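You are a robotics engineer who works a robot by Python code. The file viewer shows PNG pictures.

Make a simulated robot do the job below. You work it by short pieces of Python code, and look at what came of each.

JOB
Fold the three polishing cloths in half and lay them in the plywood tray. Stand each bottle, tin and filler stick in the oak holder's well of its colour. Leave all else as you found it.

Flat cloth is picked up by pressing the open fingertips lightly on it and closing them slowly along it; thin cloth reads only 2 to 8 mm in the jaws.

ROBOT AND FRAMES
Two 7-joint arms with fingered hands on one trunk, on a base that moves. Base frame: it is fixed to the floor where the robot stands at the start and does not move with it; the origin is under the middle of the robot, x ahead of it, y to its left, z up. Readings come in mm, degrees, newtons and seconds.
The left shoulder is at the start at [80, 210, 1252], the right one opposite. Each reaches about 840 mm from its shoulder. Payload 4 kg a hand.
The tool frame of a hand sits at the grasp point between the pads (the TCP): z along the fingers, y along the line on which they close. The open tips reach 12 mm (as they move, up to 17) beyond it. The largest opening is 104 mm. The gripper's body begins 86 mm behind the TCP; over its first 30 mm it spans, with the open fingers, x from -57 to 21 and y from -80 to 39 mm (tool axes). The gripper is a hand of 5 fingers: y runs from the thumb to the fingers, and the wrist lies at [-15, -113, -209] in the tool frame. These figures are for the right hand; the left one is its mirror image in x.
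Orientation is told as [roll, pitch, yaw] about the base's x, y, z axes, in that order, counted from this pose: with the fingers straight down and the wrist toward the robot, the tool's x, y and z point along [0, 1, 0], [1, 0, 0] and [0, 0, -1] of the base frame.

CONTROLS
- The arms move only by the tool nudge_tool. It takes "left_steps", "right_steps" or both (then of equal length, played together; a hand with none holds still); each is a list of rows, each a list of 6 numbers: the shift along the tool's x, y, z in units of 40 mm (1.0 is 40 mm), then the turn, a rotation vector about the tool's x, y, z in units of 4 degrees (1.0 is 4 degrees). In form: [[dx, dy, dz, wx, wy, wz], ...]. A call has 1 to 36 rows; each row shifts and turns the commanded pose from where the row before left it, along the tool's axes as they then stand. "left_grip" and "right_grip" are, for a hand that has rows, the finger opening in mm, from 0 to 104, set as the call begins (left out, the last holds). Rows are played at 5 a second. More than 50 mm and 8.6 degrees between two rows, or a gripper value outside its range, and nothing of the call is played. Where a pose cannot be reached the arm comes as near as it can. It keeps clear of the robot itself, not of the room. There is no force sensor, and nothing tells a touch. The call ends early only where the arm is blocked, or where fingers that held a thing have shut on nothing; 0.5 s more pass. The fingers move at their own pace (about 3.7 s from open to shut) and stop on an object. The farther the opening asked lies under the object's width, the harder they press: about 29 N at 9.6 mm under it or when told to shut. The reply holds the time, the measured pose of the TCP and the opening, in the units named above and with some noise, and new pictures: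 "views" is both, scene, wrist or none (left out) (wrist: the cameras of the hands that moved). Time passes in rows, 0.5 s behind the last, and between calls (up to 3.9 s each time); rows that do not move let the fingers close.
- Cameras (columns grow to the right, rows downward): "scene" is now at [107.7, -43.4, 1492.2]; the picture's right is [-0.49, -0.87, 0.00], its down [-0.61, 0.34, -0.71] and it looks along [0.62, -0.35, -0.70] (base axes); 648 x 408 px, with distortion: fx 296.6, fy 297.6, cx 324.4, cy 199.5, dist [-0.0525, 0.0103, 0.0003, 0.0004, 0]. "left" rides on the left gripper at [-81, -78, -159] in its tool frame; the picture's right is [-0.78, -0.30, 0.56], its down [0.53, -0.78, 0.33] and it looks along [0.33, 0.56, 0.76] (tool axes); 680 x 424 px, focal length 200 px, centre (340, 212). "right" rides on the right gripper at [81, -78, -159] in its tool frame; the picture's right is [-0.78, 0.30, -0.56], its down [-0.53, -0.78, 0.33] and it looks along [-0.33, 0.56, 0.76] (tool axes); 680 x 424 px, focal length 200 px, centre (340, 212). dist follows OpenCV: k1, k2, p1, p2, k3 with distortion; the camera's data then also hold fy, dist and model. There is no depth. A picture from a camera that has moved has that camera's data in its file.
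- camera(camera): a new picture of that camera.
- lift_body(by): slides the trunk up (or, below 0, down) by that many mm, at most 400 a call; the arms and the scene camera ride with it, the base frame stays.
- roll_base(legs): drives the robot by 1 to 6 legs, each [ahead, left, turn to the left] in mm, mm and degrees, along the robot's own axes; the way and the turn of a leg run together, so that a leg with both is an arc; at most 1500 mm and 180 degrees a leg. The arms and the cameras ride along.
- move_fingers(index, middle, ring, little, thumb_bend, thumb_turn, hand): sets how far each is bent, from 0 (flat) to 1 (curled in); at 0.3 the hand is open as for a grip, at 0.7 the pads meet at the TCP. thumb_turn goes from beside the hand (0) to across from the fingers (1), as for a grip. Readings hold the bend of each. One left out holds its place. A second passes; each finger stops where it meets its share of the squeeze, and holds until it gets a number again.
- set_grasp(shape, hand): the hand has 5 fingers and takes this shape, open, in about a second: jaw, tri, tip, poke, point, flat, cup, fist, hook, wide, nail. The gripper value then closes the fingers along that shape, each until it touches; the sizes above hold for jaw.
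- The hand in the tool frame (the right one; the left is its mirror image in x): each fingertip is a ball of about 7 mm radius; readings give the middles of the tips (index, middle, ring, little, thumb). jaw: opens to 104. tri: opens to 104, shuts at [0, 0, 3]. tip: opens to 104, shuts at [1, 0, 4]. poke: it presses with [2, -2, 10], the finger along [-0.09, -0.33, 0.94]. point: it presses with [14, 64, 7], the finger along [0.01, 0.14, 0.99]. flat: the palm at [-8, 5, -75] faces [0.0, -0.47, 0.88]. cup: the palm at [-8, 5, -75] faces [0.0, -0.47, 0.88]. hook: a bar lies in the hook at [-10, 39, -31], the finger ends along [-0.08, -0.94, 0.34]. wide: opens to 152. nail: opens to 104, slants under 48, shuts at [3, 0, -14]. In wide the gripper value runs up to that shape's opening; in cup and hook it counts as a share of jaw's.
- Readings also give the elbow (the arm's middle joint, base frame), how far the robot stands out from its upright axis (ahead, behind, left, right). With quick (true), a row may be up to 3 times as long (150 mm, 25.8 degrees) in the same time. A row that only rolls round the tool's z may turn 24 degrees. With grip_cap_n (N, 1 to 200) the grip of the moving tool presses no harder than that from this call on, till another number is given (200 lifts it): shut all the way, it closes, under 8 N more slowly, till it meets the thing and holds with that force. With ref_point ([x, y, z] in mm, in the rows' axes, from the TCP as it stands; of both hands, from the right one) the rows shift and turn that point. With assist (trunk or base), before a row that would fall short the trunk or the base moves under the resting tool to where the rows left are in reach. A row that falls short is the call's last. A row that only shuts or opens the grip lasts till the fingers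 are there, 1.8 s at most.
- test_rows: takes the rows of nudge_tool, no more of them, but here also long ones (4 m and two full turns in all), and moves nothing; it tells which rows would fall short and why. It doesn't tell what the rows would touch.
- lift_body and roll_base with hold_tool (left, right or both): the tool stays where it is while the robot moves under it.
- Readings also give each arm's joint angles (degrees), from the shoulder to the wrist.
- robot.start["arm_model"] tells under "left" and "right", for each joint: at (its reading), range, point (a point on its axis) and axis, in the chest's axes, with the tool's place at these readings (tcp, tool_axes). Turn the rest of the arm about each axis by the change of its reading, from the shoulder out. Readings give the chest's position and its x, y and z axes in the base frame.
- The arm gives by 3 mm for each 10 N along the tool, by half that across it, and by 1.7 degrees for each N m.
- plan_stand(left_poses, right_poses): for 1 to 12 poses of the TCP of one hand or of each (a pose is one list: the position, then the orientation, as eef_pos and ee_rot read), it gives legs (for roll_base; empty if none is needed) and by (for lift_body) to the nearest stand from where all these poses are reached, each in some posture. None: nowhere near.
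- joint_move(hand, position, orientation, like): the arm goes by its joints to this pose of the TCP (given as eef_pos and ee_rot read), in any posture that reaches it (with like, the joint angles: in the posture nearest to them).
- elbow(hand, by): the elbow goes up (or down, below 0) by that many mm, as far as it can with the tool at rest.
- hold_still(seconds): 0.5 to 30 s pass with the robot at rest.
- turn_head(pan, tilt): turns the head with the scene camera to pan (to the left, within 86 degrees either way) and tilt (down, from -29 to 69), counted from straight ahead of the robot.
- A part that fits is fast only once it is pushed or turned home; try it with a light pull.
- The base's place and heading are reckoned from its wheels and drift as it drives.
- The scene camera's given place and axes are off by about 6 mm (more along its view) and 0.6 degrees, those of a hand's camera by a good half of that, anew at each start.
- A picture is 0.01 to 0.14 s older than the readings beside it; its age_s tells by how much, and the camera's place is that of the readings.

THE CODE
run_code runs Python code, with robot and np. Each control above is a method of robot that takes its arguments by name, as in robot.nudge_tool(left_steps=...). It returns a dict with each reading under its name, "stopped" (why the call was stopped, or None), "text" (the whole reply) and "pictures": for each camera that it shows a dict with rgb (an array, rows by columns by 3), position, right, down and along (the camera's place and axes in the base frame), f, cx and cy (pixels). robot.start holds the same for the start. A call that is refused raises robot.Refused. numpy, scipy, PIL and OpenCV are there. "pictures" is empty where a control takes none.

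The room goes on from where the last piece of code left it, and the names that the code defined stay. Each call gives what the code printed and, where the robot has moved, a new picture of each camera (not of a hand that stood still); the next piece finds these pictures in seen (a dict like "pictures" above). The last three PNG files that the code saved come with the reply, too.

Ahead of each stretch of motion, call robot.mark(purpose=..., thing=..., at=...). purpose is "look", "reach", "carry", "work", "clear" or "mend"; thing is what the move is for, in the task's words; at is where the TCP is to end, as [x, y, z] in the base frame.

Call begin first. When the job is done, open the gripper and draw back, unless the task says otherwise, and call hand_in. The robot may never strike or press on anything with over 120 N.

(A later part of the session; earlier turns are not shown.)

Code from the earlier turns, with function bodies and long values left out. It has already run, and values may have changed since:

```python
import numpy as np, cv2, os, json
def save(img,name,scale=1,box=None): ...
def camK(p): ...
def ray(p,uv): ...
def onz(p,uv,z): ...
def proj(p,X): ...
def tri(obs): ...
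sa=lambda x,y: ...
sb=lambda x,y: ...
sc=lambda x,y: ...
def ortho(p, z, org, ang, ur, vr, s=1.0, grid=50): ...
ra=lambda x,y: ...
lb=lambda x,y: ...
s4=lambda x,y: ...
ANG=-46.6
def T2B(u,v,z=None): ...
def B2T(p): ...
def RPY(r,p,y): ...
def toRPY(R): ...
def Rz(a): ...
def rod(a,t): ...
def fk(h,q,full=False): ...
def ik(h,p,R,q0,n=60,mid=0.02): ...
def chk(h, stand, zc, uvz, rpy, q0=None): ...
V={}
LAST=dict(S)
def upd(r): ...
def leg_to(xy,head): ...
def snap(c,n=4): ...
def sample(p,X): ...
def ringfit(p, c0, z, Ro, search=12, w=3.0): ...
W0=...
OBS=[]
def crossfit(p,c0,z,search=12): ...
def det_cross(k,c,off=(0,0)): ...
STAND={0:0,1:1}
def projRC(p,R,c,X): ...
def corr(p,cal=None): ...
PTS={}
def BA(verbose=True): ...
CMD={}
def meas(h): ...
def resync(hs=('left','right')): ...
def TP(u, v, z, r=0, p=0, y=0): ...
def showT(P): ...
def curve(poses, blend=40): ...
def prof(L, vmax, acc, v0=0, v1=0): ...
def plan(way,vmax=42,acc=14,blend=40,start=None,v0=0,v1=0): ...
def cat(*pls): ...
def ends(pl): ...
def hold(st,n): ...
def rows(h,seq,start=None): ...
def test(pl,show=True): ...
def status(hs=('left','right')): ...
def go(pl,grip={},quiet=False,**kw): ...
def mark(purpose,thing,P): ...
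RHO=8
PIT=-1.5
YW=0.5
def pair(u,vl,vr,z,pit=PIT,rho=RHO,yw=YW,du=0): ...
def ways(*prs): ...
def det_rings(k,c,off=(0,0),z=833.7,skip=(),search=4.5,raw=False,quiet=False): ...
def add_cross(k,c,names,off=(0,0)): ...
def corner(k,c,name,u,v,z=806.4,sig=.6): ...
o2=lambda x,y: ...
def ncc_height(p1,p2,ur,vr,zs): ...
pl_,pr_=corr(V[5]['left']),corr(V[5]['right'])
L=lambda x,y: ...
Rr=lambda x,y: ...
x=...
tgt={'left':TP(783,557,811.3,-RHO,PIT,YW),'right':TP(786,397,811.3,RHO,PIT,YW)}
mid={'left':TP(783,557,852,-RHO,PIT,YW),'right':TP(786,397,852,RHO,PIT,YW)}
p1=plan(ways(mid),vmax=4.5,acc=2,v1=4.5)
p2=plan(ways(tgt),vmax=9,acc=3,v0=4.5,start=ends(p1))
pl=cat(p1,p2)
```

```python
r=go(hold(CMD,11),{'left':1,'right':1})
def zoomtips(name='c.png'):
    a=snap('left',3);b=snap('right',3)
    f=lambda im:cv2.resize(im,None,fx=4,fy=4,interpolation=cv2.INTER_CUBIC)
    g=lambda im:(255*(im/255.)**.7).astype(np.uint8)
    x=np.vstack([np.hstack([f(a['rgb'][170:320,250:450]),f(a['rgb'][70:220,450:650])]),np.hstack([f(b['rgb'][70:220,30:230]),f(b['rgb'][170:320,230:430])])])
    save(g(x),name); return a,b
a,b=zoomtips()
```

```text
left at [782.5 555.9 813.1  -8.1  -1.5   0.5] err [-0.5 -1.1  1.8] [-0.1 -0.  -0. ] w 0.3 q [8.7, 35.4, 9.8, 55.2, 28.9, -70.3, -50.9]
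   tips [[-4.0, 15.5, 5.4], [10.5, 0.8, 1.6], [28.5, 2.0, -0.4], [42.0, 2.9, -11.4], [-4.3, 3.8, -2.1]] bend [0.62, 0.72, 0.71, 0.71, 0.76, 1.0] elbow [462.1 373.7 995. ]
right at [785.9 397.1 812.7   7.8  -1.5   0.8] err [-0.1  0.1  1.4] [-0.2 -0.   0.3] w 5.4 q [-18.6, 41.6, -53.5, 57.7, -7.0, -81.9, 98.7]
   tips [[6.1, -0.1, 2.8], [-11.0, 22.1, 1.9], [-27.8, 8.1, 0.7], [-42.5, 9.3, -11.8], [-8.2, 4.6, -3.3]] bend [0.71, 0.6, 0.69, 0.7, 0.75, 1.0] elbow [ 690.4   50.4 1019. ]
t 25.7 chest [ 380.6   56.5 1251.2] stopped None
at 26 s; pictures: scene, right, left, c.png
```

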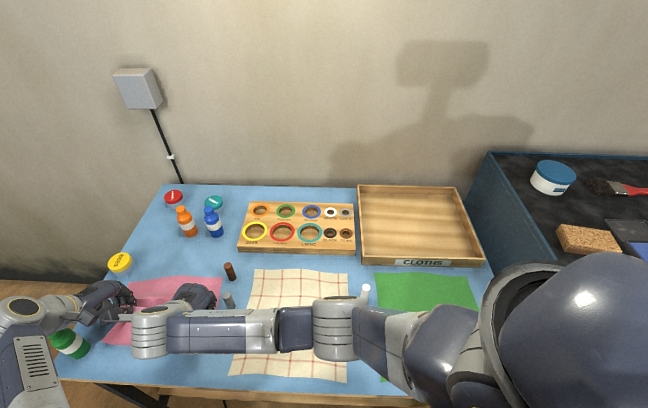

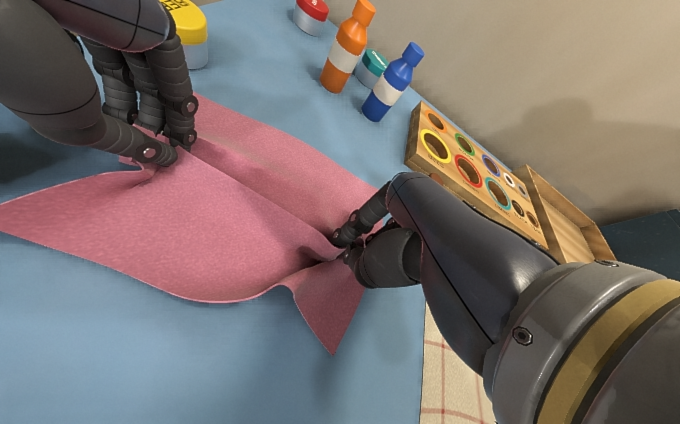

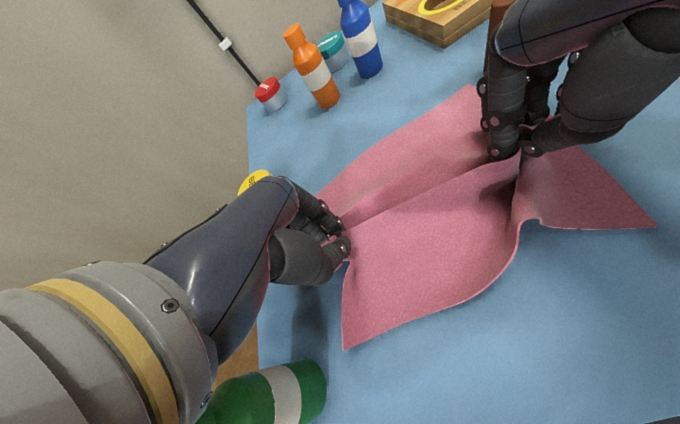

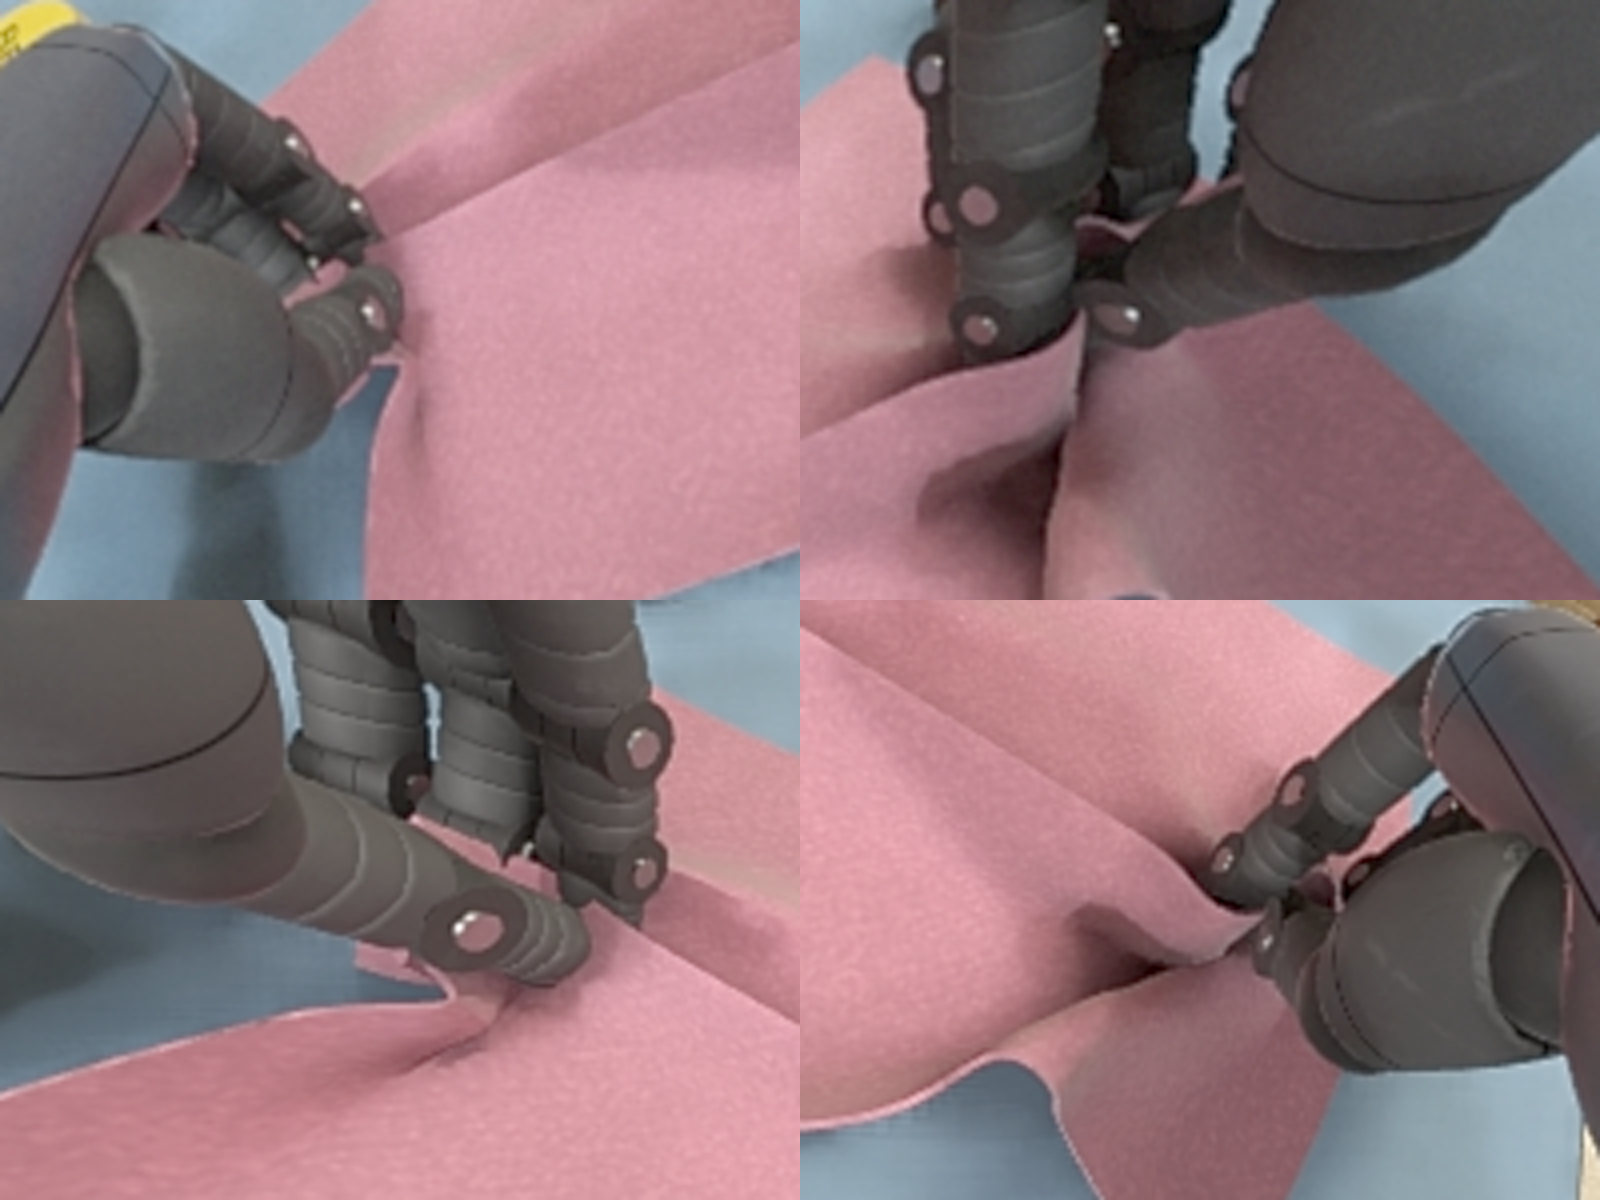

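```python
tgt={'left':TP(785,559,900,-RHO,PIT,YW),'right':TP(787,397,900,RHO,PIT,YW)}
mark('work','pink polishing cloth',TP(786,478,975))
r=go(plan(ways(tgt),vmax=12,acc=3))
a,b=zoomtips()
```

```text
left at [784.3 558.1 901.   -8.1  -1.4   0.5] err [-0.7 -0.9  1. ] [-0.1  0.1 -0. ] w 0.3 q [8.7, 39.5, 8.8, 66.1, 26.8, -82.9, -42.7]
   tips [[-4.0, 15.5, 5.4], [10.5, 0.8, 1.6], [28.5, 2.0, -0.4], [42.0, 2.9, -11.4], [-4.3, 3.8, -2.1]] bend [0.62, 0.72, 0.71, 0.72, 0.76, 1.0] elbow [ 475.2  386.1 1007. ]
right at [787.  397.6 900.6   7.9  -1.4   0.7] err [-0.   0.6  0.6] [-0.1  0.1  0.2] w 5.4 q [-16.6, 46.5, -51.7, 69.1, -3.9, -94.6, 92.5]
   tips [[6.1, -0.1, 2.8], [-11.0, 22.1, 1.9], [-26.9, 7.9, 1.2], [-42.5, 9.3, -11.8], [-8.2, 4.6, -3.3]] bend [0.71, 0.6, 0.69, 0.7, 0.76, 1.0] elbow [ 707.8   60.1 1036. ]
t 28.4 chest [ 381.    57.3 1251.4] stopped None
at 29 s; pictures: scene, right, left, c.png
```

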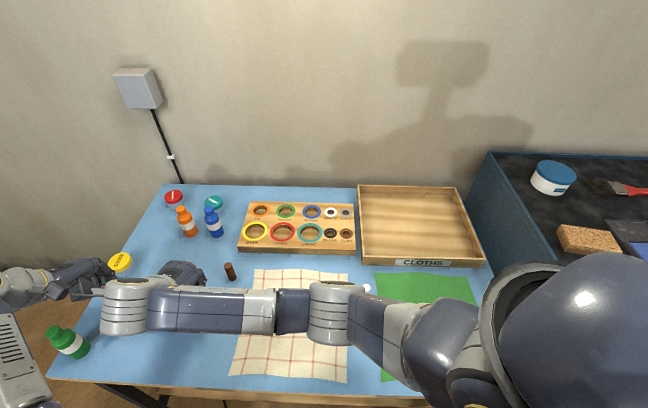

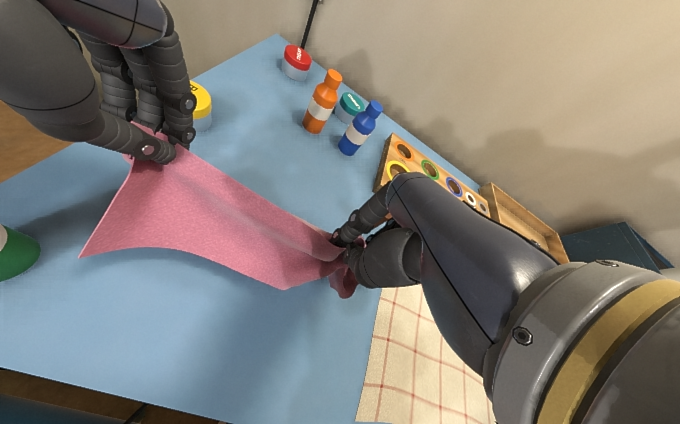

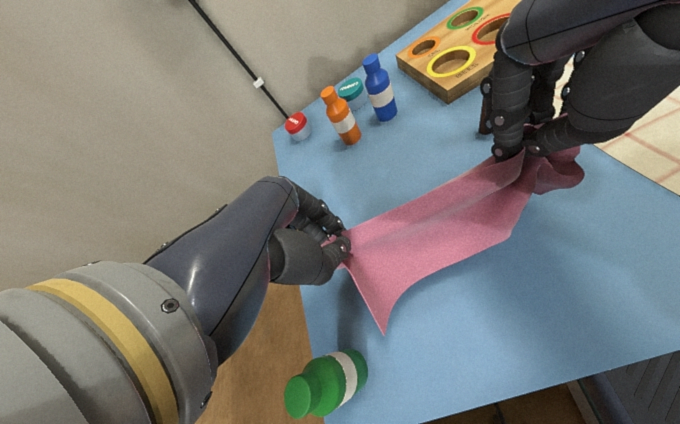

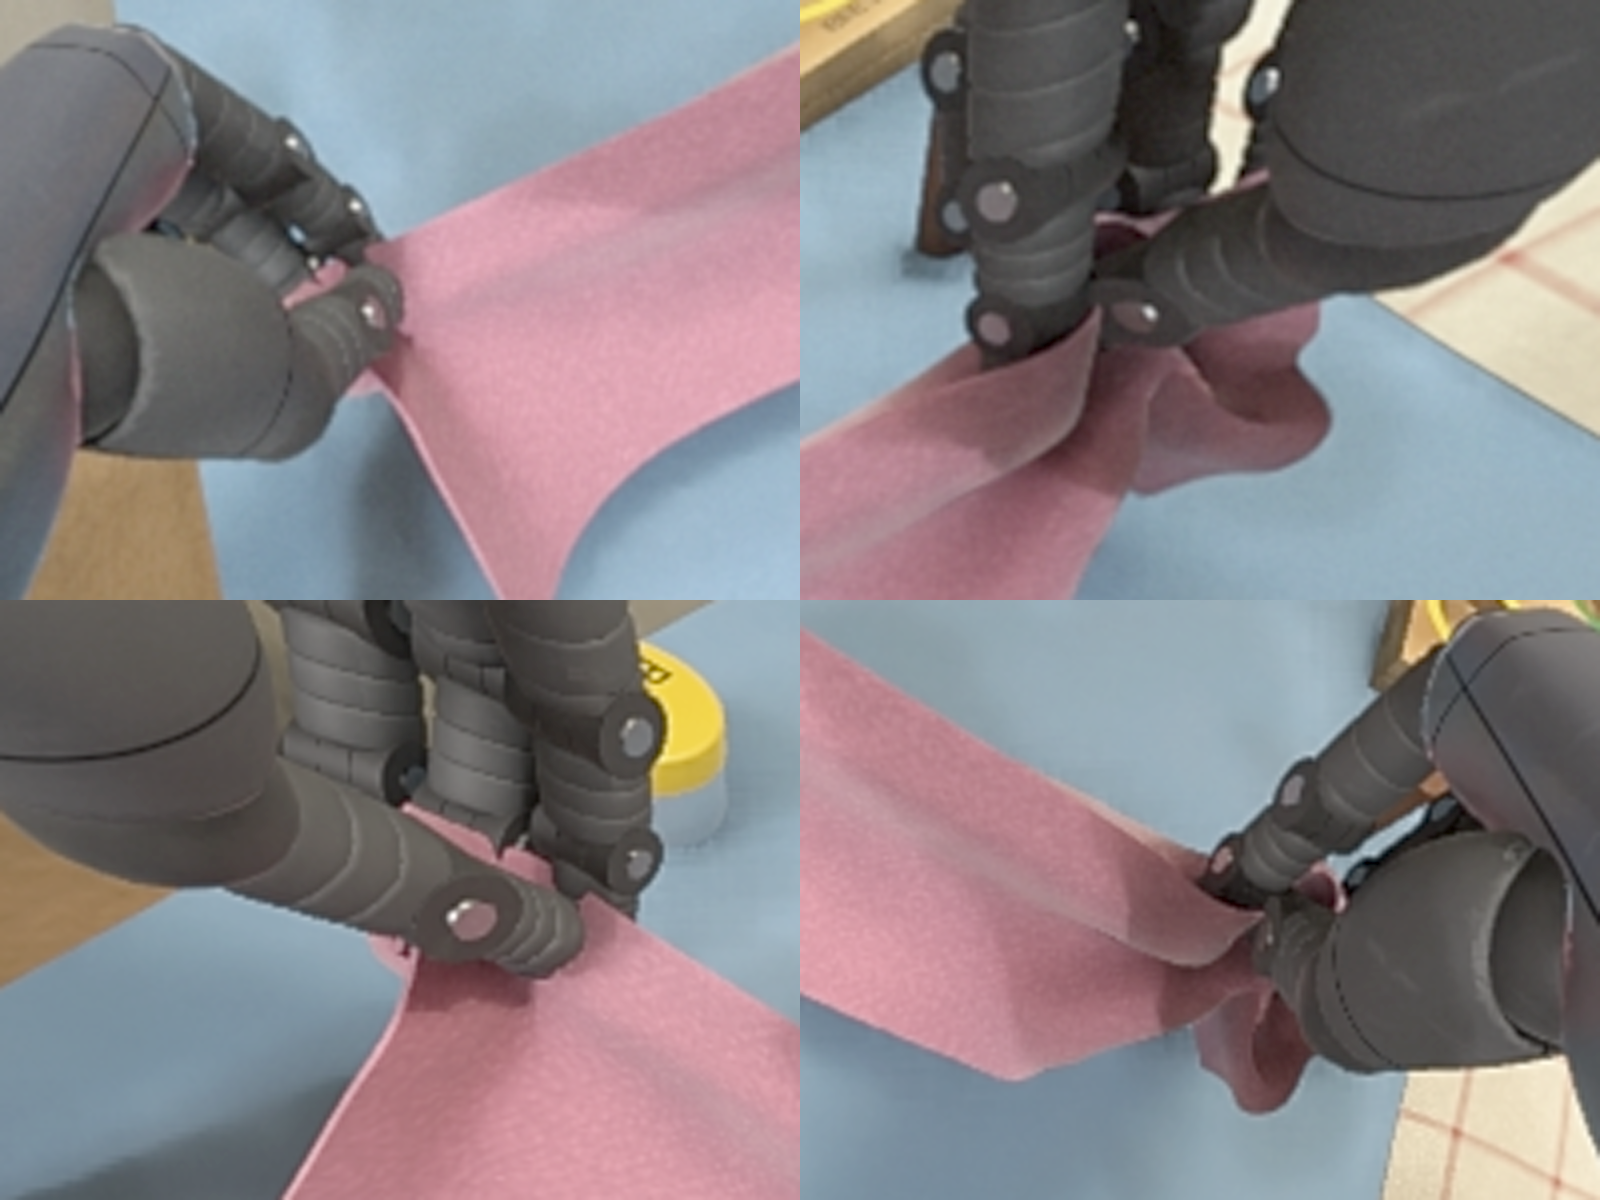

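```python
V[6]={'left':a,'right':b}
pl_,pr_=corr(a),corr(b)
for n,x,y in [('NL',(385,335),(79,258)),('kink',(509,238),(285,290)),('blob',(583,180),(347,298))]:
    X,e=tri([(pl_,x),(pr_,y)]);print(n,B2T(X),e)
G=lambda im:(255*(im/255.)**.8).astype(np.uint8)
save(G(a['rgb']),'a.png',4,(300,110,620,350)); save(G(b['rgb']),'b.png',4,(60,100,400,320))
save(seen['scene']['rgb'],'c.png',5,(40,240,280,390))
```

```text
NL [709.  558.9 862.1] [0.3, 0.3]
kink [749.4 414.8 828.9] [0.8, 0.8]
blob [758.5 361.  871.3] [0.6, 0.6]
at 29 s; pictures: a.png, b.png, c.png
```

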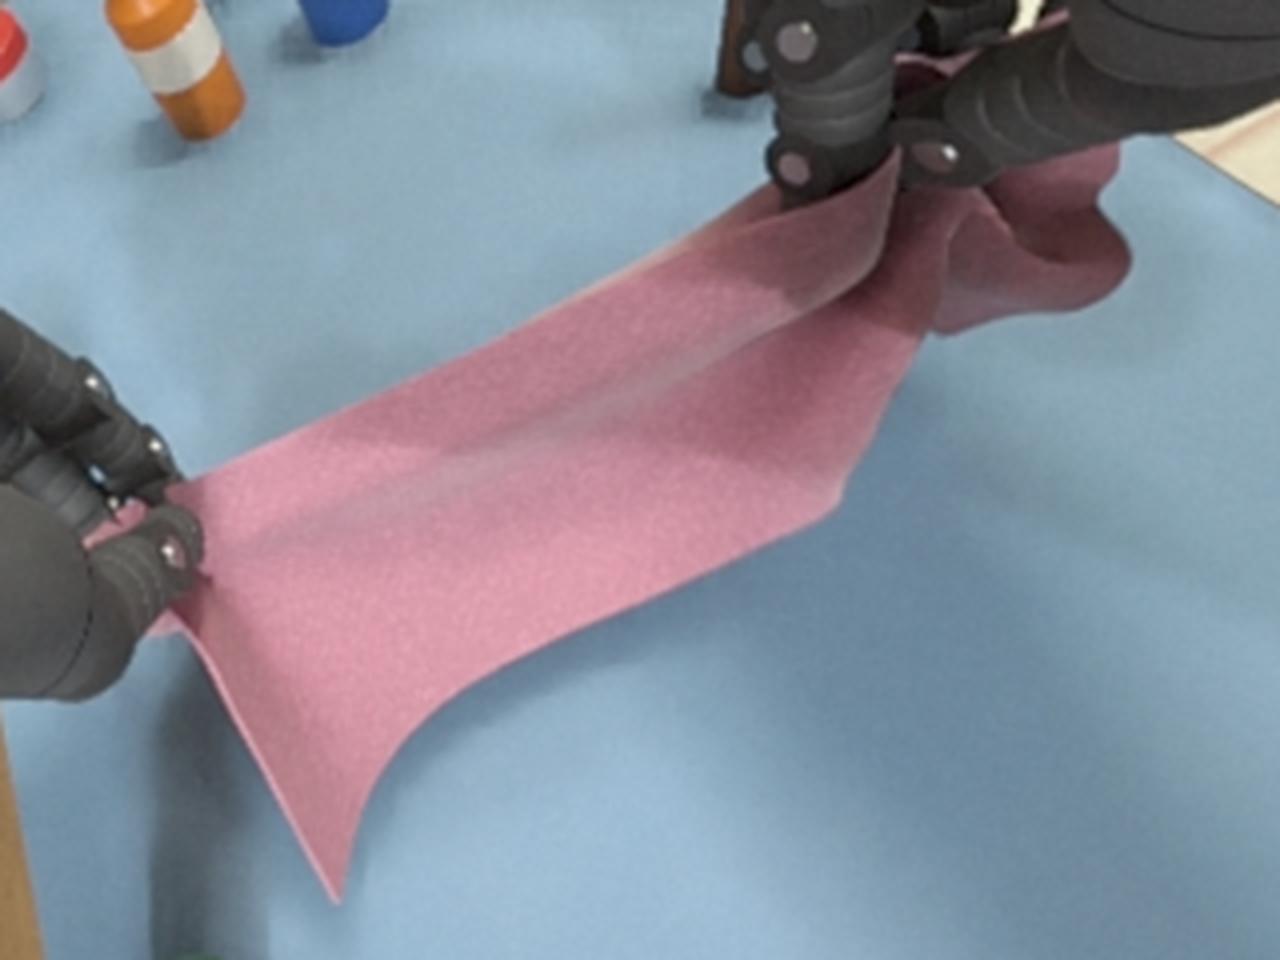

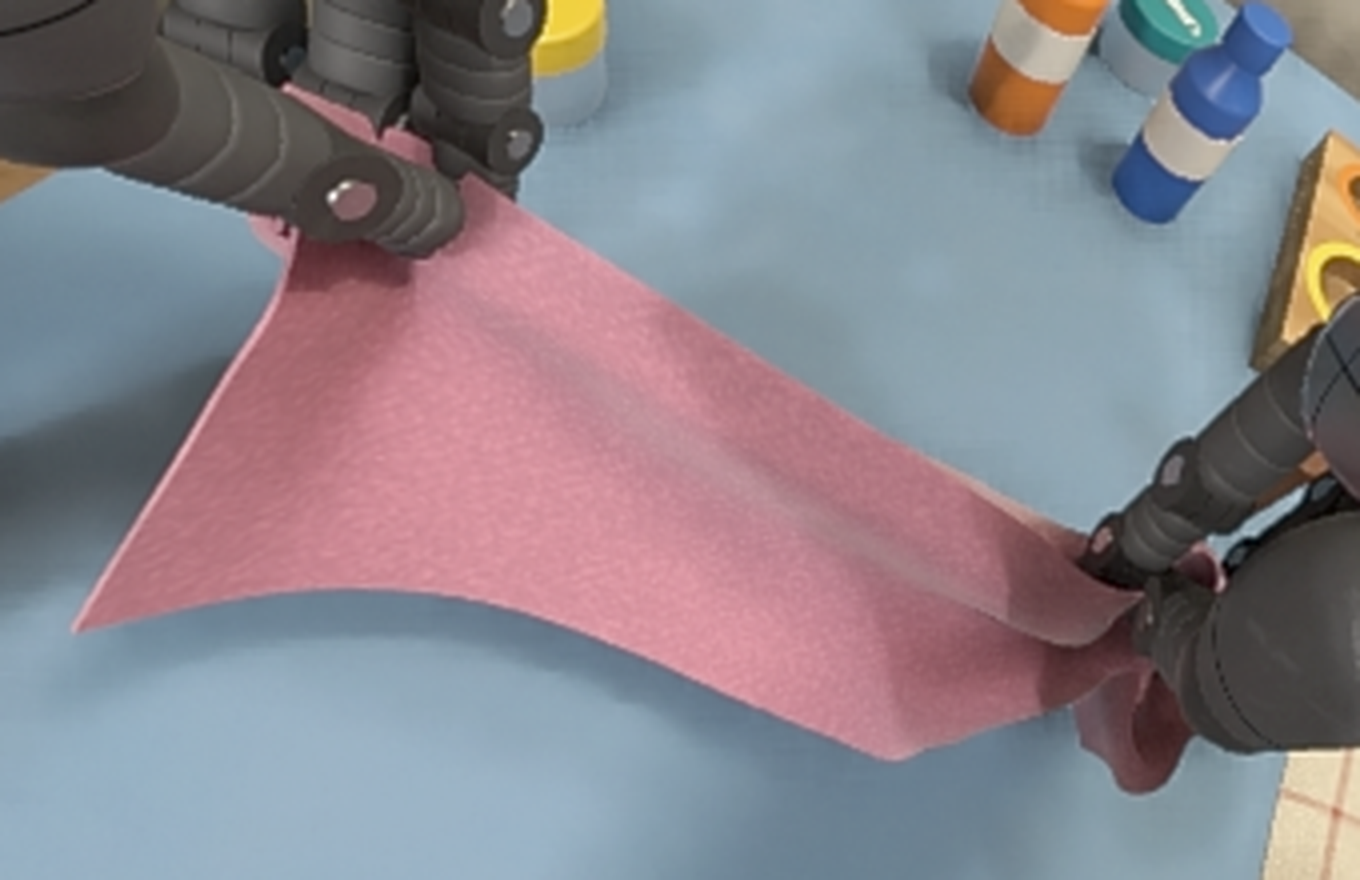

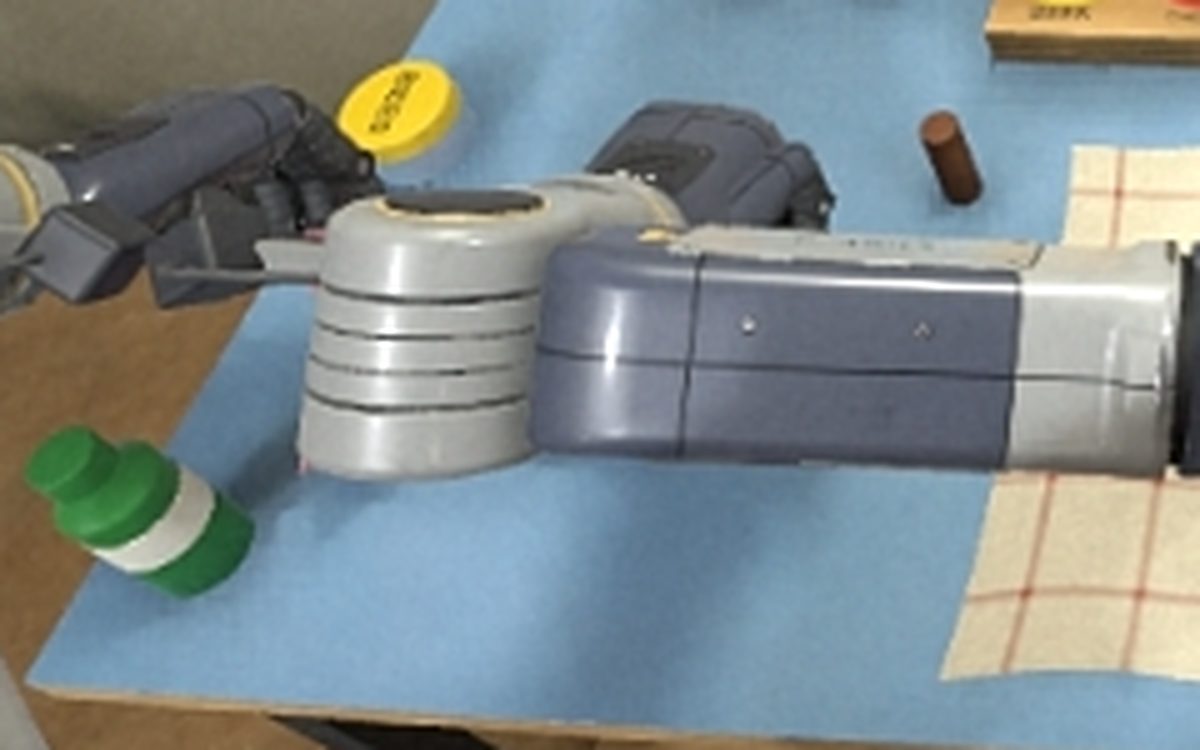

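```python
save(ortho(corr(V[0]['right']),0,(0,0),ANG,(-100,1200),(-900,500),.7,100),'a.png')
save(V[2]['scene']['rgb'],'b.png',6,(340,140,600,300))
save(V[1]['right']['rgb'],'c.png',5,(280,130,480,424))
```

```text
at 29 s; pictures: a.png, b.png, c.png
```

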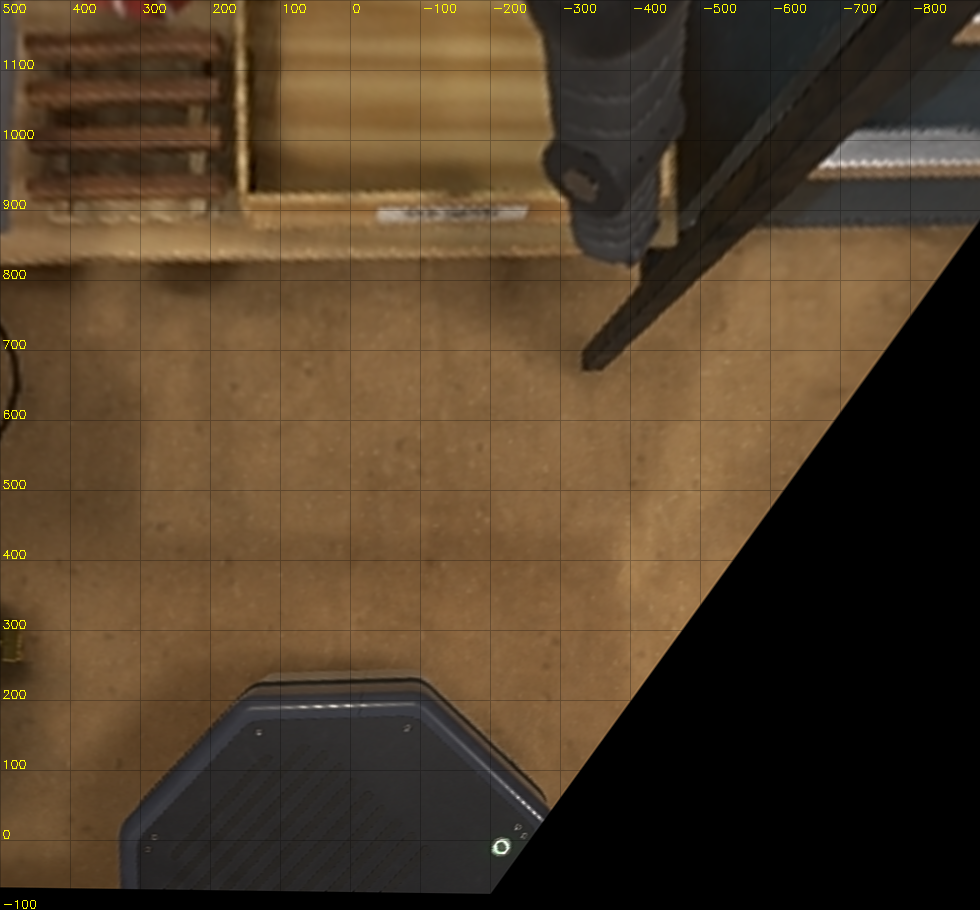

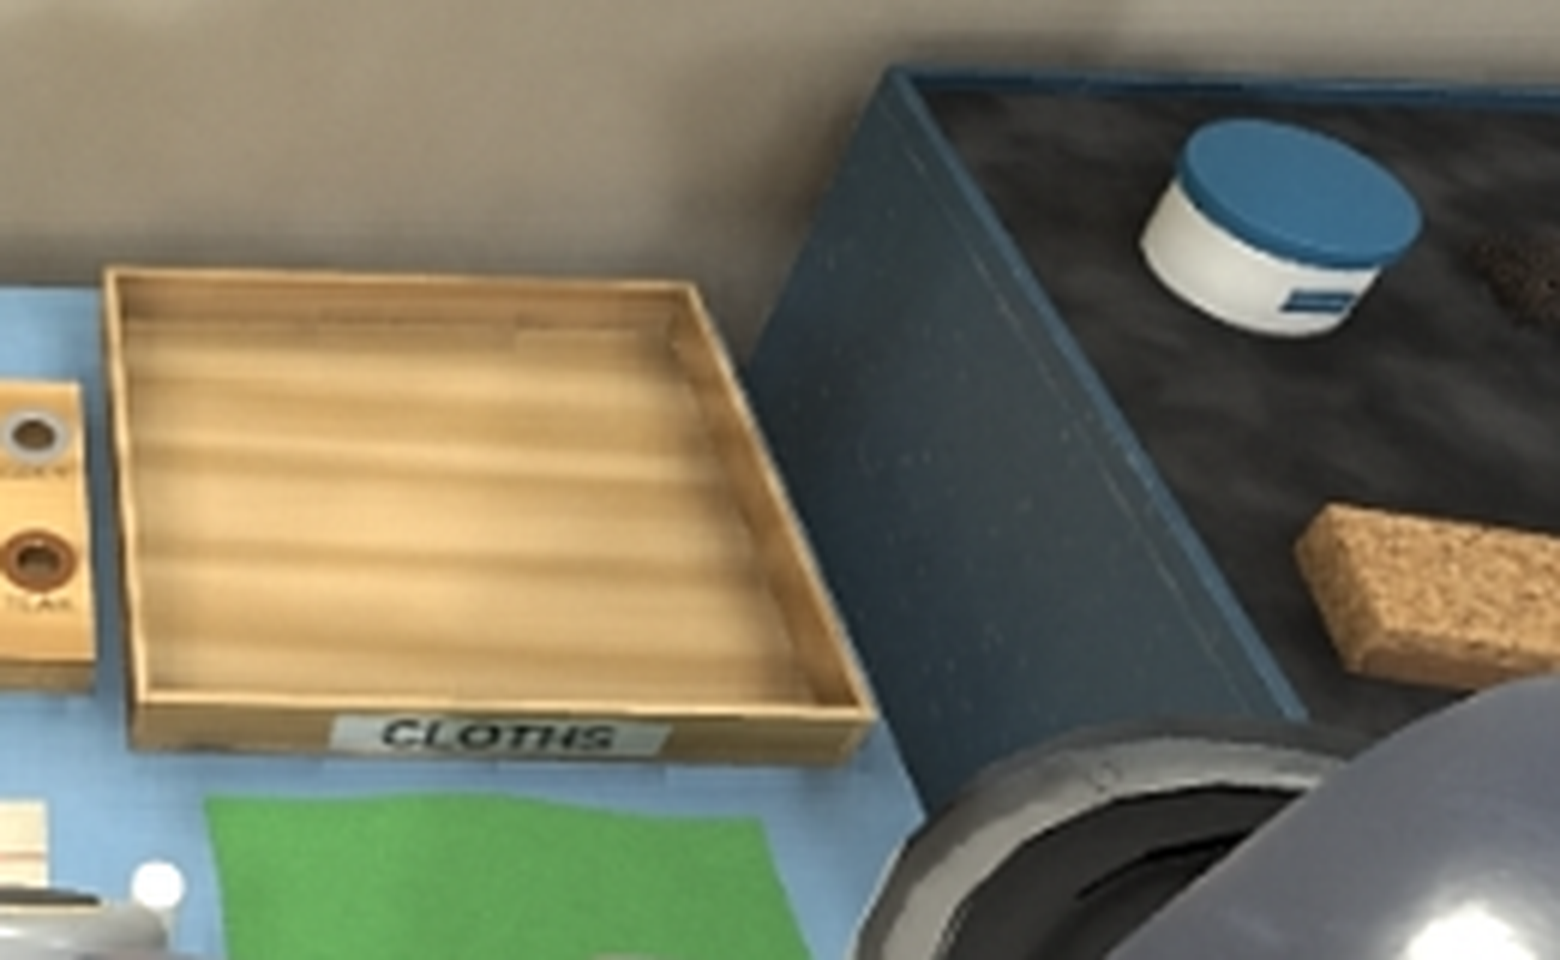

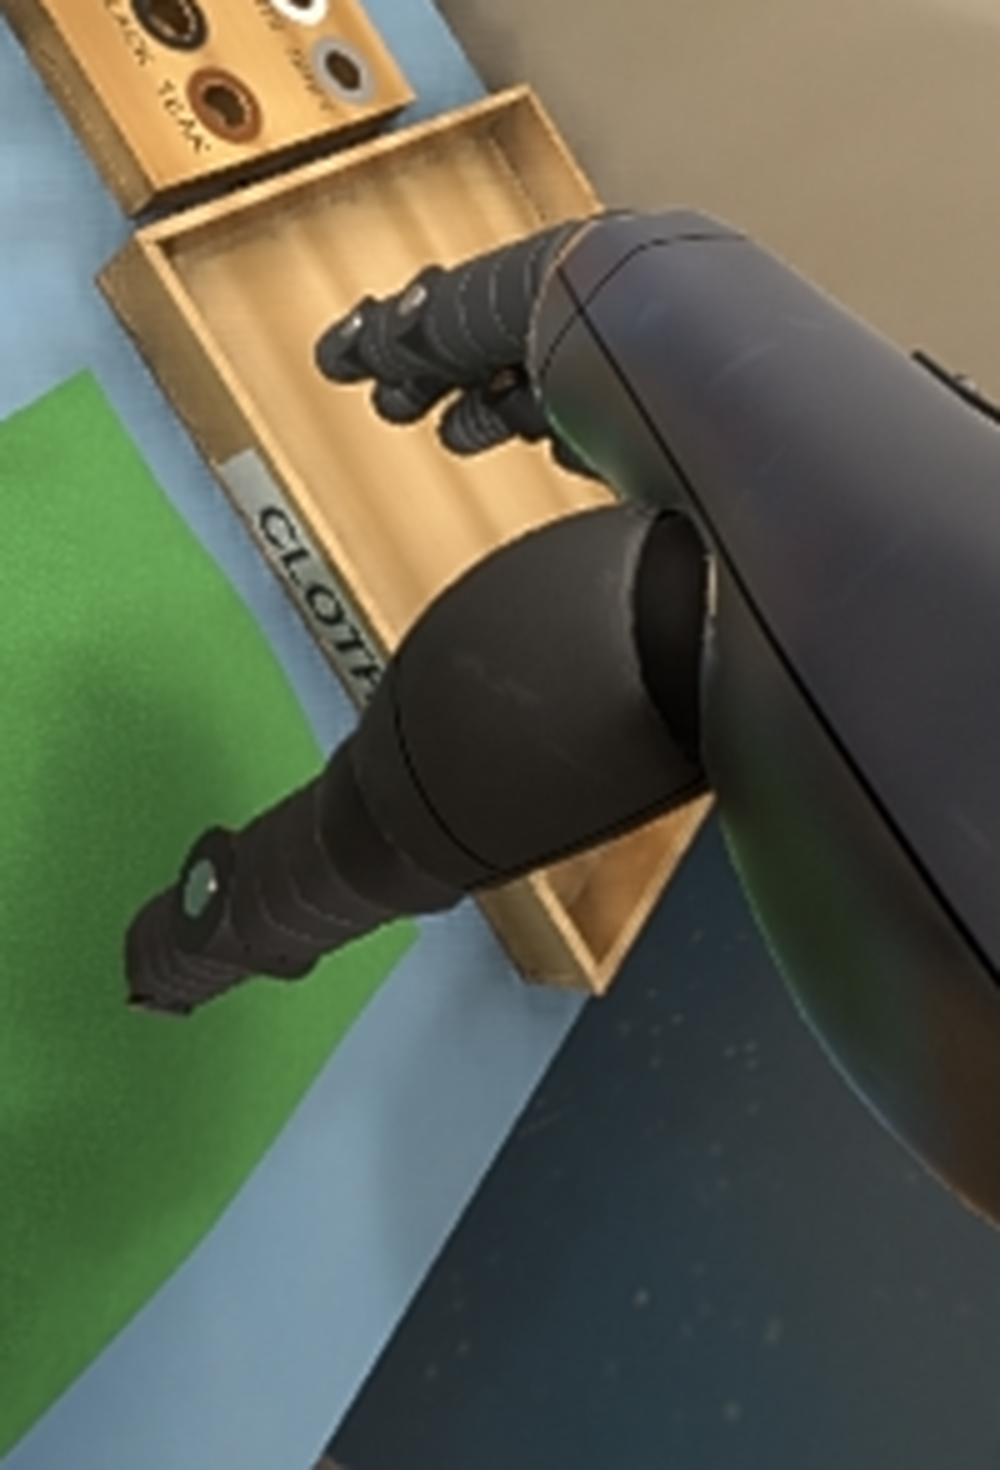

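```python
ps,pr_=corr(V[2]['scene']),corr(V[1]['right'])
s6=lambda x,y:(340+(x+.5)/6-.5,140+(y+.5)/6-.5); r5=lambda x,y:(280+(x+.5)/5-.5,130+(y+.5)/5-.5)
for n,x,y in [('rimNL',(133,703),(134,231)),('rimNR',(876,716),(600,995)),('rimFL',(103,266),(529,85)),('botNL',(130,752),(96,277)),('botNR',(848,767),(522,980)),('floorFL',(130,322),(495,142))]:
    X,e=tri([(ps,s6(*x)),(pr_,r5(*y))]);print(n,B2T(X),e)
print('rimFR',B2T(onz(ps,s6(695,284),846)))
X,e=tri([(ps,s6(893,68)),(corr(V[0]['scene']),(539,119))]);print('cab',B2T(X),e)
print(B2T(onz(ps,s6(1300,722),X[2])))
for st in [(400,-110,0),(400,-160,0)]:
  for zc in (1252,1180):
    print(st,zc)
    for t,pit in [((1180,-175,822),-10),((1180,-175,822),-20),((1130,-175,822),-2),((1060,-175,1000),-2),((796,153,812),-2),((796,153,1000),-2),((800,-167,812),-2),((800,-167,1000),-2)]:
        print('  L',t,pit,*chk('left',st,zc,np.add(t,(0,80,0)),(-8,pit,0))[:3],' R',*chk('right',st,zc,np.add(t,(0,-80,0)),(8,pit,0),[20,20,-30,100,0,-100,0])[:3])
```

```text
rimNL [955.7  -8.7 840.3] [0.7, 0.7]
rimNR [ 955.2 -335.2  848.3] [0.7, 0.7]
rimFL [1248.8   -5.3  839.8] [0.7, 0.7]
botNL [953.9 -10.5 805.4] [1.1, 1.1]
botNR [ 972.6 -352.4  784.3] [0.1, 0.1]
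floorFL [1231.7  -22.   813.7] [0.5, 0.5]
rimFR [1243.5 -333.1  846. ]
cab [1282.1 -411.3  966.9] [0.1, 0.1]
[ 873.8 -417.8  966.9]
(400, -110, 0) 1252
  L (1180, -175, 822) -10 [-15.1  63.5  -6.3   4.  -11.1 -18.   31.8] 23.0 3.0  R [ -1.5  63.6 -18.5   4.   29.8 -19.3  -4.2] 7.6 1.2
  L (1180, -175, 822) -20 [-15.7  60.8 -10.1   4.  -38.6  -9.9  61.5] 13.7 1.0  R [  0.2  57.5 -24.5  10.2  38.3  -9.9  -8.5] 0.0 0.0
  L (1130, -175, 822) -2 [-15.8  65.4  -4.3   4.   -3.7 -30.1  24. ] 0.2 0.0  R [  2.3  55.6 -20.8  23.4  21.7 -38.3   6.2] 0.0 0.0
  L (1060, -175, 1000) -2 [-15.7  52.2  -4.9  63.6  -2.6 -76.6  22.3] 0.0 0.0  R [ 10.9  50.1 -23.2  71.1  17.4 -77.8  16.2] 0.0 0.0
  L (796, 153, 812) -2 [ 21.5  -2.1  19.6  99.6  31.9 -72.9 -41.2] 0.0 0.0  R [-32.6  28.9 -43.9  70.7 -16.6 -75.2  80.2] 0.0 0.0
  L (796, 153, 1000) -2 [  40.    19.5    1.9  119.1   31.3 -108.8  -21.1] 0.0 0.0  R [ -37.7   43.2  -33.4   88.1  -10.8 -103.1   65.9] 0.0 0.0
  L (800, -167, 812) -2 [-19.2  -5.5 -15.  102.5 -18.7 -61.2  40. ] 0.0 0.0  R [ 24.5 -16.4 -25.2 109.4   1.5 -55.6  -0.5] 0.0 0.0
  L (800, -167, 1000) -2 [ -28.2   17.1   -8.3  122.6  -14.7 -102.9   31.4] 0.0 0.0  R [  19.1   11.3  -28.9  131.5    4.8 -101.6   16.5] 0.0 0.0
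(400, -110, 0) 1180
  L (1180, -175, 822) -10 [-15.2  70.7  -4.8   4.   -6.3 -27.5  25.2] 2.4 0.4  R [  1.6  62.3 -19.5  21.2  21.7 -35.    5. ] 0.0 0.0
  L (1180, -175, 822) -20 [-15.3  59.4  -4.5  20.  -16.  -23.6  32.3] 0.0 0.0  R [  4.4  53.2 -22.1  32.9  17.9 -26.9   8.7] 0.0 0.0
  L (1130, -175, 822) -2 [-15.   60.8  -4.   26.5  -2.4 -48.   21.7] 0.0 0.0  R [  4.7  55.6 -20.7  37.7  18.8 -51.9   9.8] 0.0 0.0
  L (1060, -175, 1000) -2 [-16.   60.2  -4.2  64.3  -2.4 -85.4  21.3] 0.0 0.0  R [ 11.2  59.  -23.7  71.8  20.8 -86.4  18.2] 0.0 0.0
  L (796, 153, 812) -2 [ 24.3   3.   18.  109.7  29.5 -86.4 -34.9] 0.0 0.0  R [-33.5  32.3 -40.5  80.1 -14.3 -86.2  74. ] 0.0 0.0
  L (796, 153, 1000) -2 [ 83.5  48.1 -50.2 120.   61.4 -98.7  10.3] 0.0 0.0  R [ -46.4   50.5  -20.1   88.8  -16.4 -111.2   56.1] 0.0 0.0
  L (800, -167, 812) -2 [-21.3  -0.5 -14.2 112.7 -16.5 -76.1  36.7] 0.0 0.0  R [ 23.2 -11.1 -27.3 120.4   0.1 -71.2   4.5] 0.0 0.0
  L (800, -167, 1000) -2 [ -77.8   45.9   49.4  123.5  -44.  -103.1   -2.8] 0.0 0.0  R [ 55.4  73.9 -76.1 132.6  51.9 -91.1  70.1] 0.0 0.0
(400, -160, 0) 1252
  L (1180, -175, 822) -10 [-10.4  63.5  -2.6   4.   -3.3 -18.1  17.6] 14.4 2.0  R [ -6.5  63.6 -21.8   4.   21.3 -18.3  10.3] 10.7 1.5
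  L (1180, -175, 822) -20 [-10.9  60.5  -3.3   4.  -21.1  -7.5  34.9] 3.8 0.3  R [ -6.6  60.2 -23.2   4.8  15.4  -7.2  16.4] 0.0 0.0
  L (1130, -175, 822) -2 [-10.6  58.6  -2.   16.7   0.5 -35.7  14.5] 0.0 0.0  R [ -3.3  57.2 -22.4  20.6  18.1 -36.8  14.4] 0.0 0.0
  L (1060, -175, 1000) -2 [-10.8  49.8  -3.   67.8   0.  -78.1  16.1] 0.0 0.0  R [  5.3  51.2 -24.7  69.6  14.5 -77.4  22.4] 0.0 0.0
  L (796, 153, 812) -2 [ 28.8   5.2  21.7  93.1  32.6 -78.3 -49.3] 0.0 0.0  R [-41.6  37.6 -42.8  58.3 -13.1 -73.8  85.7] 0.0 0.0
  L (796, 153, 1000) -2 [  49.4   24.5   -0.6  111.6   35.4 -108.9  -26.2] 0.0 0.0  R [ -42.9   50.1  -34.7   76.3   -8.3 -100.    71.3] 0.0 0.0
  L (800, -167, 812) -2 [-13.  -10.6 -10.2 106.6 -11.6 -57.6  27.7] 0.0 0.0  R [ 18.1 -14.4 -31.7 107.5  -9.1 -55.6  15.1] 0.0 0.0
  L (800, -167, 1000) -2 [ -18.8   13.2   -6.8  127.7   -8.8 -102.3   23.6] 0.0 0.0  R [   8.2   14.   -31.8  129.    -2.5 -102.4   26.7] 0.0 0.0
(400, -160, 0) 1180
  L (1180, -175, 822) -10 [-10.2  65.7  -2.1  13.7  -0.9 -32.   14.5] 0.0 0.0  R [ -3.8  64.  -21.3  18.1  17.2 -33.5  13.7] 0.0 0.0
  L (1180, -175, 822) -20 [-10.4  55.1  -2.3  27.7  -5.8 -25.7  17.9] 0.0 0.0  R [ -1.1  54.6 -23.4  30.6   8.9 -26.3  20.9] 0.0 0.0
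  L (1130, -175, 822) -2 [-10.3  57.2  -2.   33.1   0.5 -50.7  14.3] 0.0 0.0  R [ -0.5  56.9 -22.3  35.7  15.9 -50.9  16.9] 0.0 0.0
  L (1060, -175, 1000) -2 [-11.   58.2  -2.6  68.5   0.2 -87.1  15.8] 0.0 0.0  R [  5.4  59.9 -24.8  70.4  17.8 -86.   23.6] 0.0 0.0
  L (796, 153, 812) -2 [ 32.6   9.9  18.3 102.7  30.8 -90.7 -42.2] 0.0 0.0  R [-41.   40.5 -40.   68.1 -11.4 -84.5  79.3] 0.0 0.0
  L (796, 153, 1000) -2 [ 84.3  48.  -44.3 112.3  62.9 -99.9   0.3] 0.0 0.0  R [ -45.    58.5  -30.8   77.    -7.1 -108.1   66.7] 0.0 0.0
  L (800, -167, 812) -2 [-14.6  -5.7  -9.8 117.2 -10.3 -73.1  26.1] 0.0 0.0  R [ 15.7  -8.5 -33.5 118.3  -8.8 -71.6  18.2] 0.0 0.0
  L (800, -167, 1000) -2 [ -78.    54.1   61.8  128.7  -45.8 -100.1  -19.8] 0.0 0.0  R [ 42.7  82.2 -80.3 130.   51.9 -91.2  84.5] 0.0 0.0
at 29 s; pictures: none, as the robot has not moved
```

```python
def centre(yaw=None):
    pL,pR=CMD['left'][0],CMD['right'][0]; d=B2T(pL-pR)
    y=np.degrees(np.arctan2(-d[0],d[1])) if yaw is None else yaw
    return (pL+pR)/2,Rz(ANG)@RPY(0,0,y)
def rigid(Cs,C0=None,**kw):
    C0=C0 or centre()
    cp=plan({'c':Cs},start={'c':C0},**kw)['c']
    return {h:[(p+R@C0[1].T@(CMD[h][0]-C0[0]),R@C0[1].T@CMD[h][1]) for p,R in cp] for h in('left','right')}
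print(showT(centre()))
hd=LAST['robot x, y, heading'][2]-ANG; b=B2T(LAST['robot x, y, heading'][:2]); t=b+Rz(hd)[:2,:2]@[650,-32]; print(hd,t)
pl=rigid([TP(786,478,1000,0,0,1),TP(*t,1000,0,0,hd)],vmax=30,acc=7,blend=60)
if test(pl):
    mark('carry','pink polishing cloth',TP(1175,-172,822))
    r=go(pl)
```

```text
[786.  478.  900.    0.    0.    0.7]
31.0 [953.1 359.2]
14 rows: every row is in reach
left at [ 912.5  426.6 1001.7   -8.1   -1.7   30.6] err [ 1.1 -2.   1.7] [ 0.  -0.2 -0.2] w 0.3 q [-15.6, 48.9, 0.7, 71.0, -3.3, -80.4, 16.5]
   tips [[-4.0, 15.5, 5.4], [10.5, 0.8, 1.6], [28.5, 2.0, -0.4], [42.0, 2.9, -11.4], [-4.3, 3.8, -2.1]] bend [0.62, 0.72, 0.71, 0.72, 0.76, 1.0] elbow [ 543.9  332.1 1038. ]
right at [ 993.6  289.2 1000.2    8.2   -1.3   30.7] err [-1.3 -0.5  0.2] [ 0.1  0.3 -0.1] w 5.4 q [18.7, 54.3, -43.5, 75.3, 26.0, -77.4, 30.3]
   tips [[6.1, -0.1, 2.8], [-11.0, 22.1, 1.9], [-26.7, 7.8, -0.6], [-42.5, 9.3, -11.8], [-7.6, 6.1, -3.1]] bend [0.71, 0.6, 0.7, 0.7, 0.76, 1.0] elbow [ 787.2  -46.6 1064. ]
t 32.1 chest [ 382.2   56.2 1250.6] stopped None
at 32 s; pictures: scene, right, left
```

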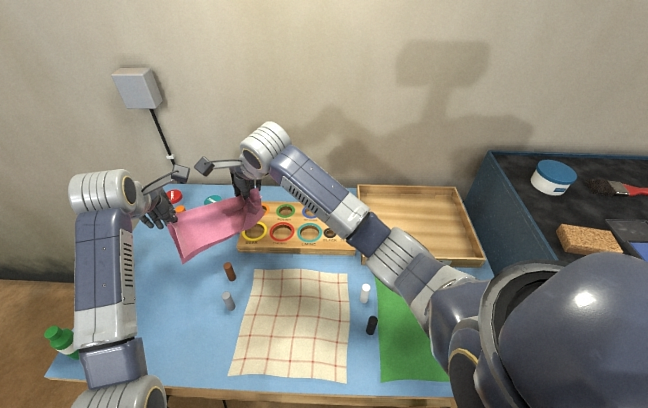

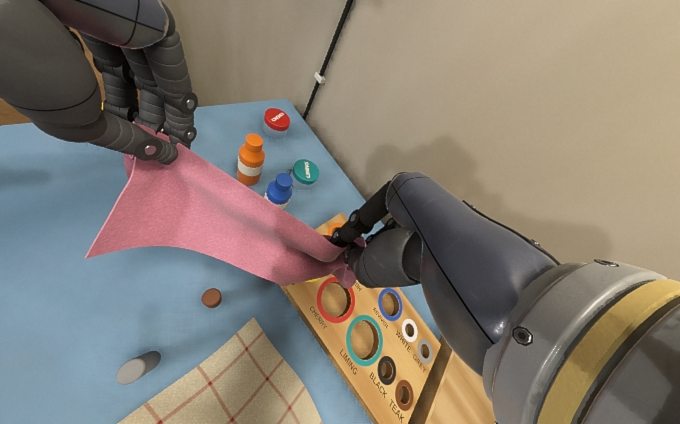

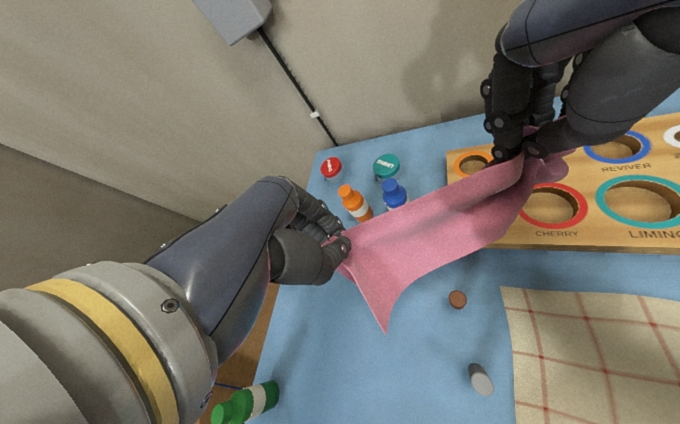

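```python
V[7]={c:snap(c,4) for c in('left','right','scene')};STAND[7]=1
save(G(V[7]['scene']['rgb']),'a.png',9,(140,165,290,280))
for n,(u,v,R) in list(W0.items()):
    if 'w_'+n in PTS: t=B2T(PTS['w_'+n]); W0[n]=(t[0],t[1],R)
W0['orange']=(1120.7,299,28.5)
for c in('left','right'):
    for n,uv in det_rings(7,c,z=831.6,search=6).items(): OBS.append((7,c,'w_'+n,uv,.3))
def add_cross(k,c,off=(0,0),z=804.2,tol=4):
    p=corr(V[k][c]);got=[]
    for n in [n for n in PTS if n.startswith('x')]:
        X=PTS[n]+T2B(*off,0); f=crossfit(p,X,z,7)
        if f is not None and f[1]>.04 and np.linalg.norm((f[0]-X)[:2])<tol: got.append((n,f))
    if not got: return
    md=np.median([f[0]-PTS[n] for n,f in got],0)
    for n,f in got:
        if np.linalg.norm(f[0]-PTS[n]-md)<1.5: OBS.append((k,c,n,proj(p,f[0])[0],.3))
    print(k,c,len(got),B2T(md))
add_cross(7,'left');add_cross(7,'right')
BA(False)
```

```text
7 left orange [0.1 0.5] 0.5 0.56 32 REJ
7 left blue [-0.6  0.5] 0.2 0.19 33 REJ
7 left red [-0.4  0.5] 0.0 0.29 32 REJ
7 right green [ 6.7 -6.1] 4.0 1.56 25 REJ
7 right blue [-0.3 -0.6] 0.3 0.17 44 
7 right white [ 0.  -0.8] 0.6 0.2 48 
7 right grey [ 0.1 -0.9] 0.2 0.15 48 
7 right red [-0.4 -0.3] 0.3 0.46 41 
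7 right teal [ 0.1 -0.8] 0.3 0.12 48 
7 right black [ 0.  -0.9] 0.2 0.14 48 
7 right brown [-0.2 -1.1] 0.3 0.23 48 
7 left 4 [ 0.   0.2 -0. ]
7 right 3 [ 0.  -0.7  0. ]
scene [-0.39  0.29  0.57  2.69 -0.59 -1.2 ] [0.12 0.12 0.11 2.06 2.03 1.93]
left [-0.08 -0.15 -0.09 -1.07 -0.92 -0.07] [0.1  0.14 0.1  1.32 1.28 1.7 ]
right [-0.08 -0.25 -0.08 -0.76 -0.49  5.03] [0.08 0.07 0.07 1.26 1.28 1.64]
stand 0 [-1.45  6.37  0.11]
well z 831.4974047402685 cloth z 804.056614429771 sd [1.1 1.1 1.8]
(0, 'left') 5 0.05 0.07
(0, 'right') 21 0.11 0.5
(0, 'scene') 31 0.1 0.23
(1, 'left') 26 0.06 0.15
(1, 'right') 32 0.05 0.15
(1, 'scene') 33 0.05 0.25
(2, 'left') 2 0.04 0.06
(2, 'right') 7 0.06 0.1
(2, 'scene') 19 0.08 0.18
(3, 'right') 9 0.09 0.17
(7, 'left') 4 0.03 0.06
(7, 'right') 10 0.06 0.23
at 32 s; pictures: a.png
```

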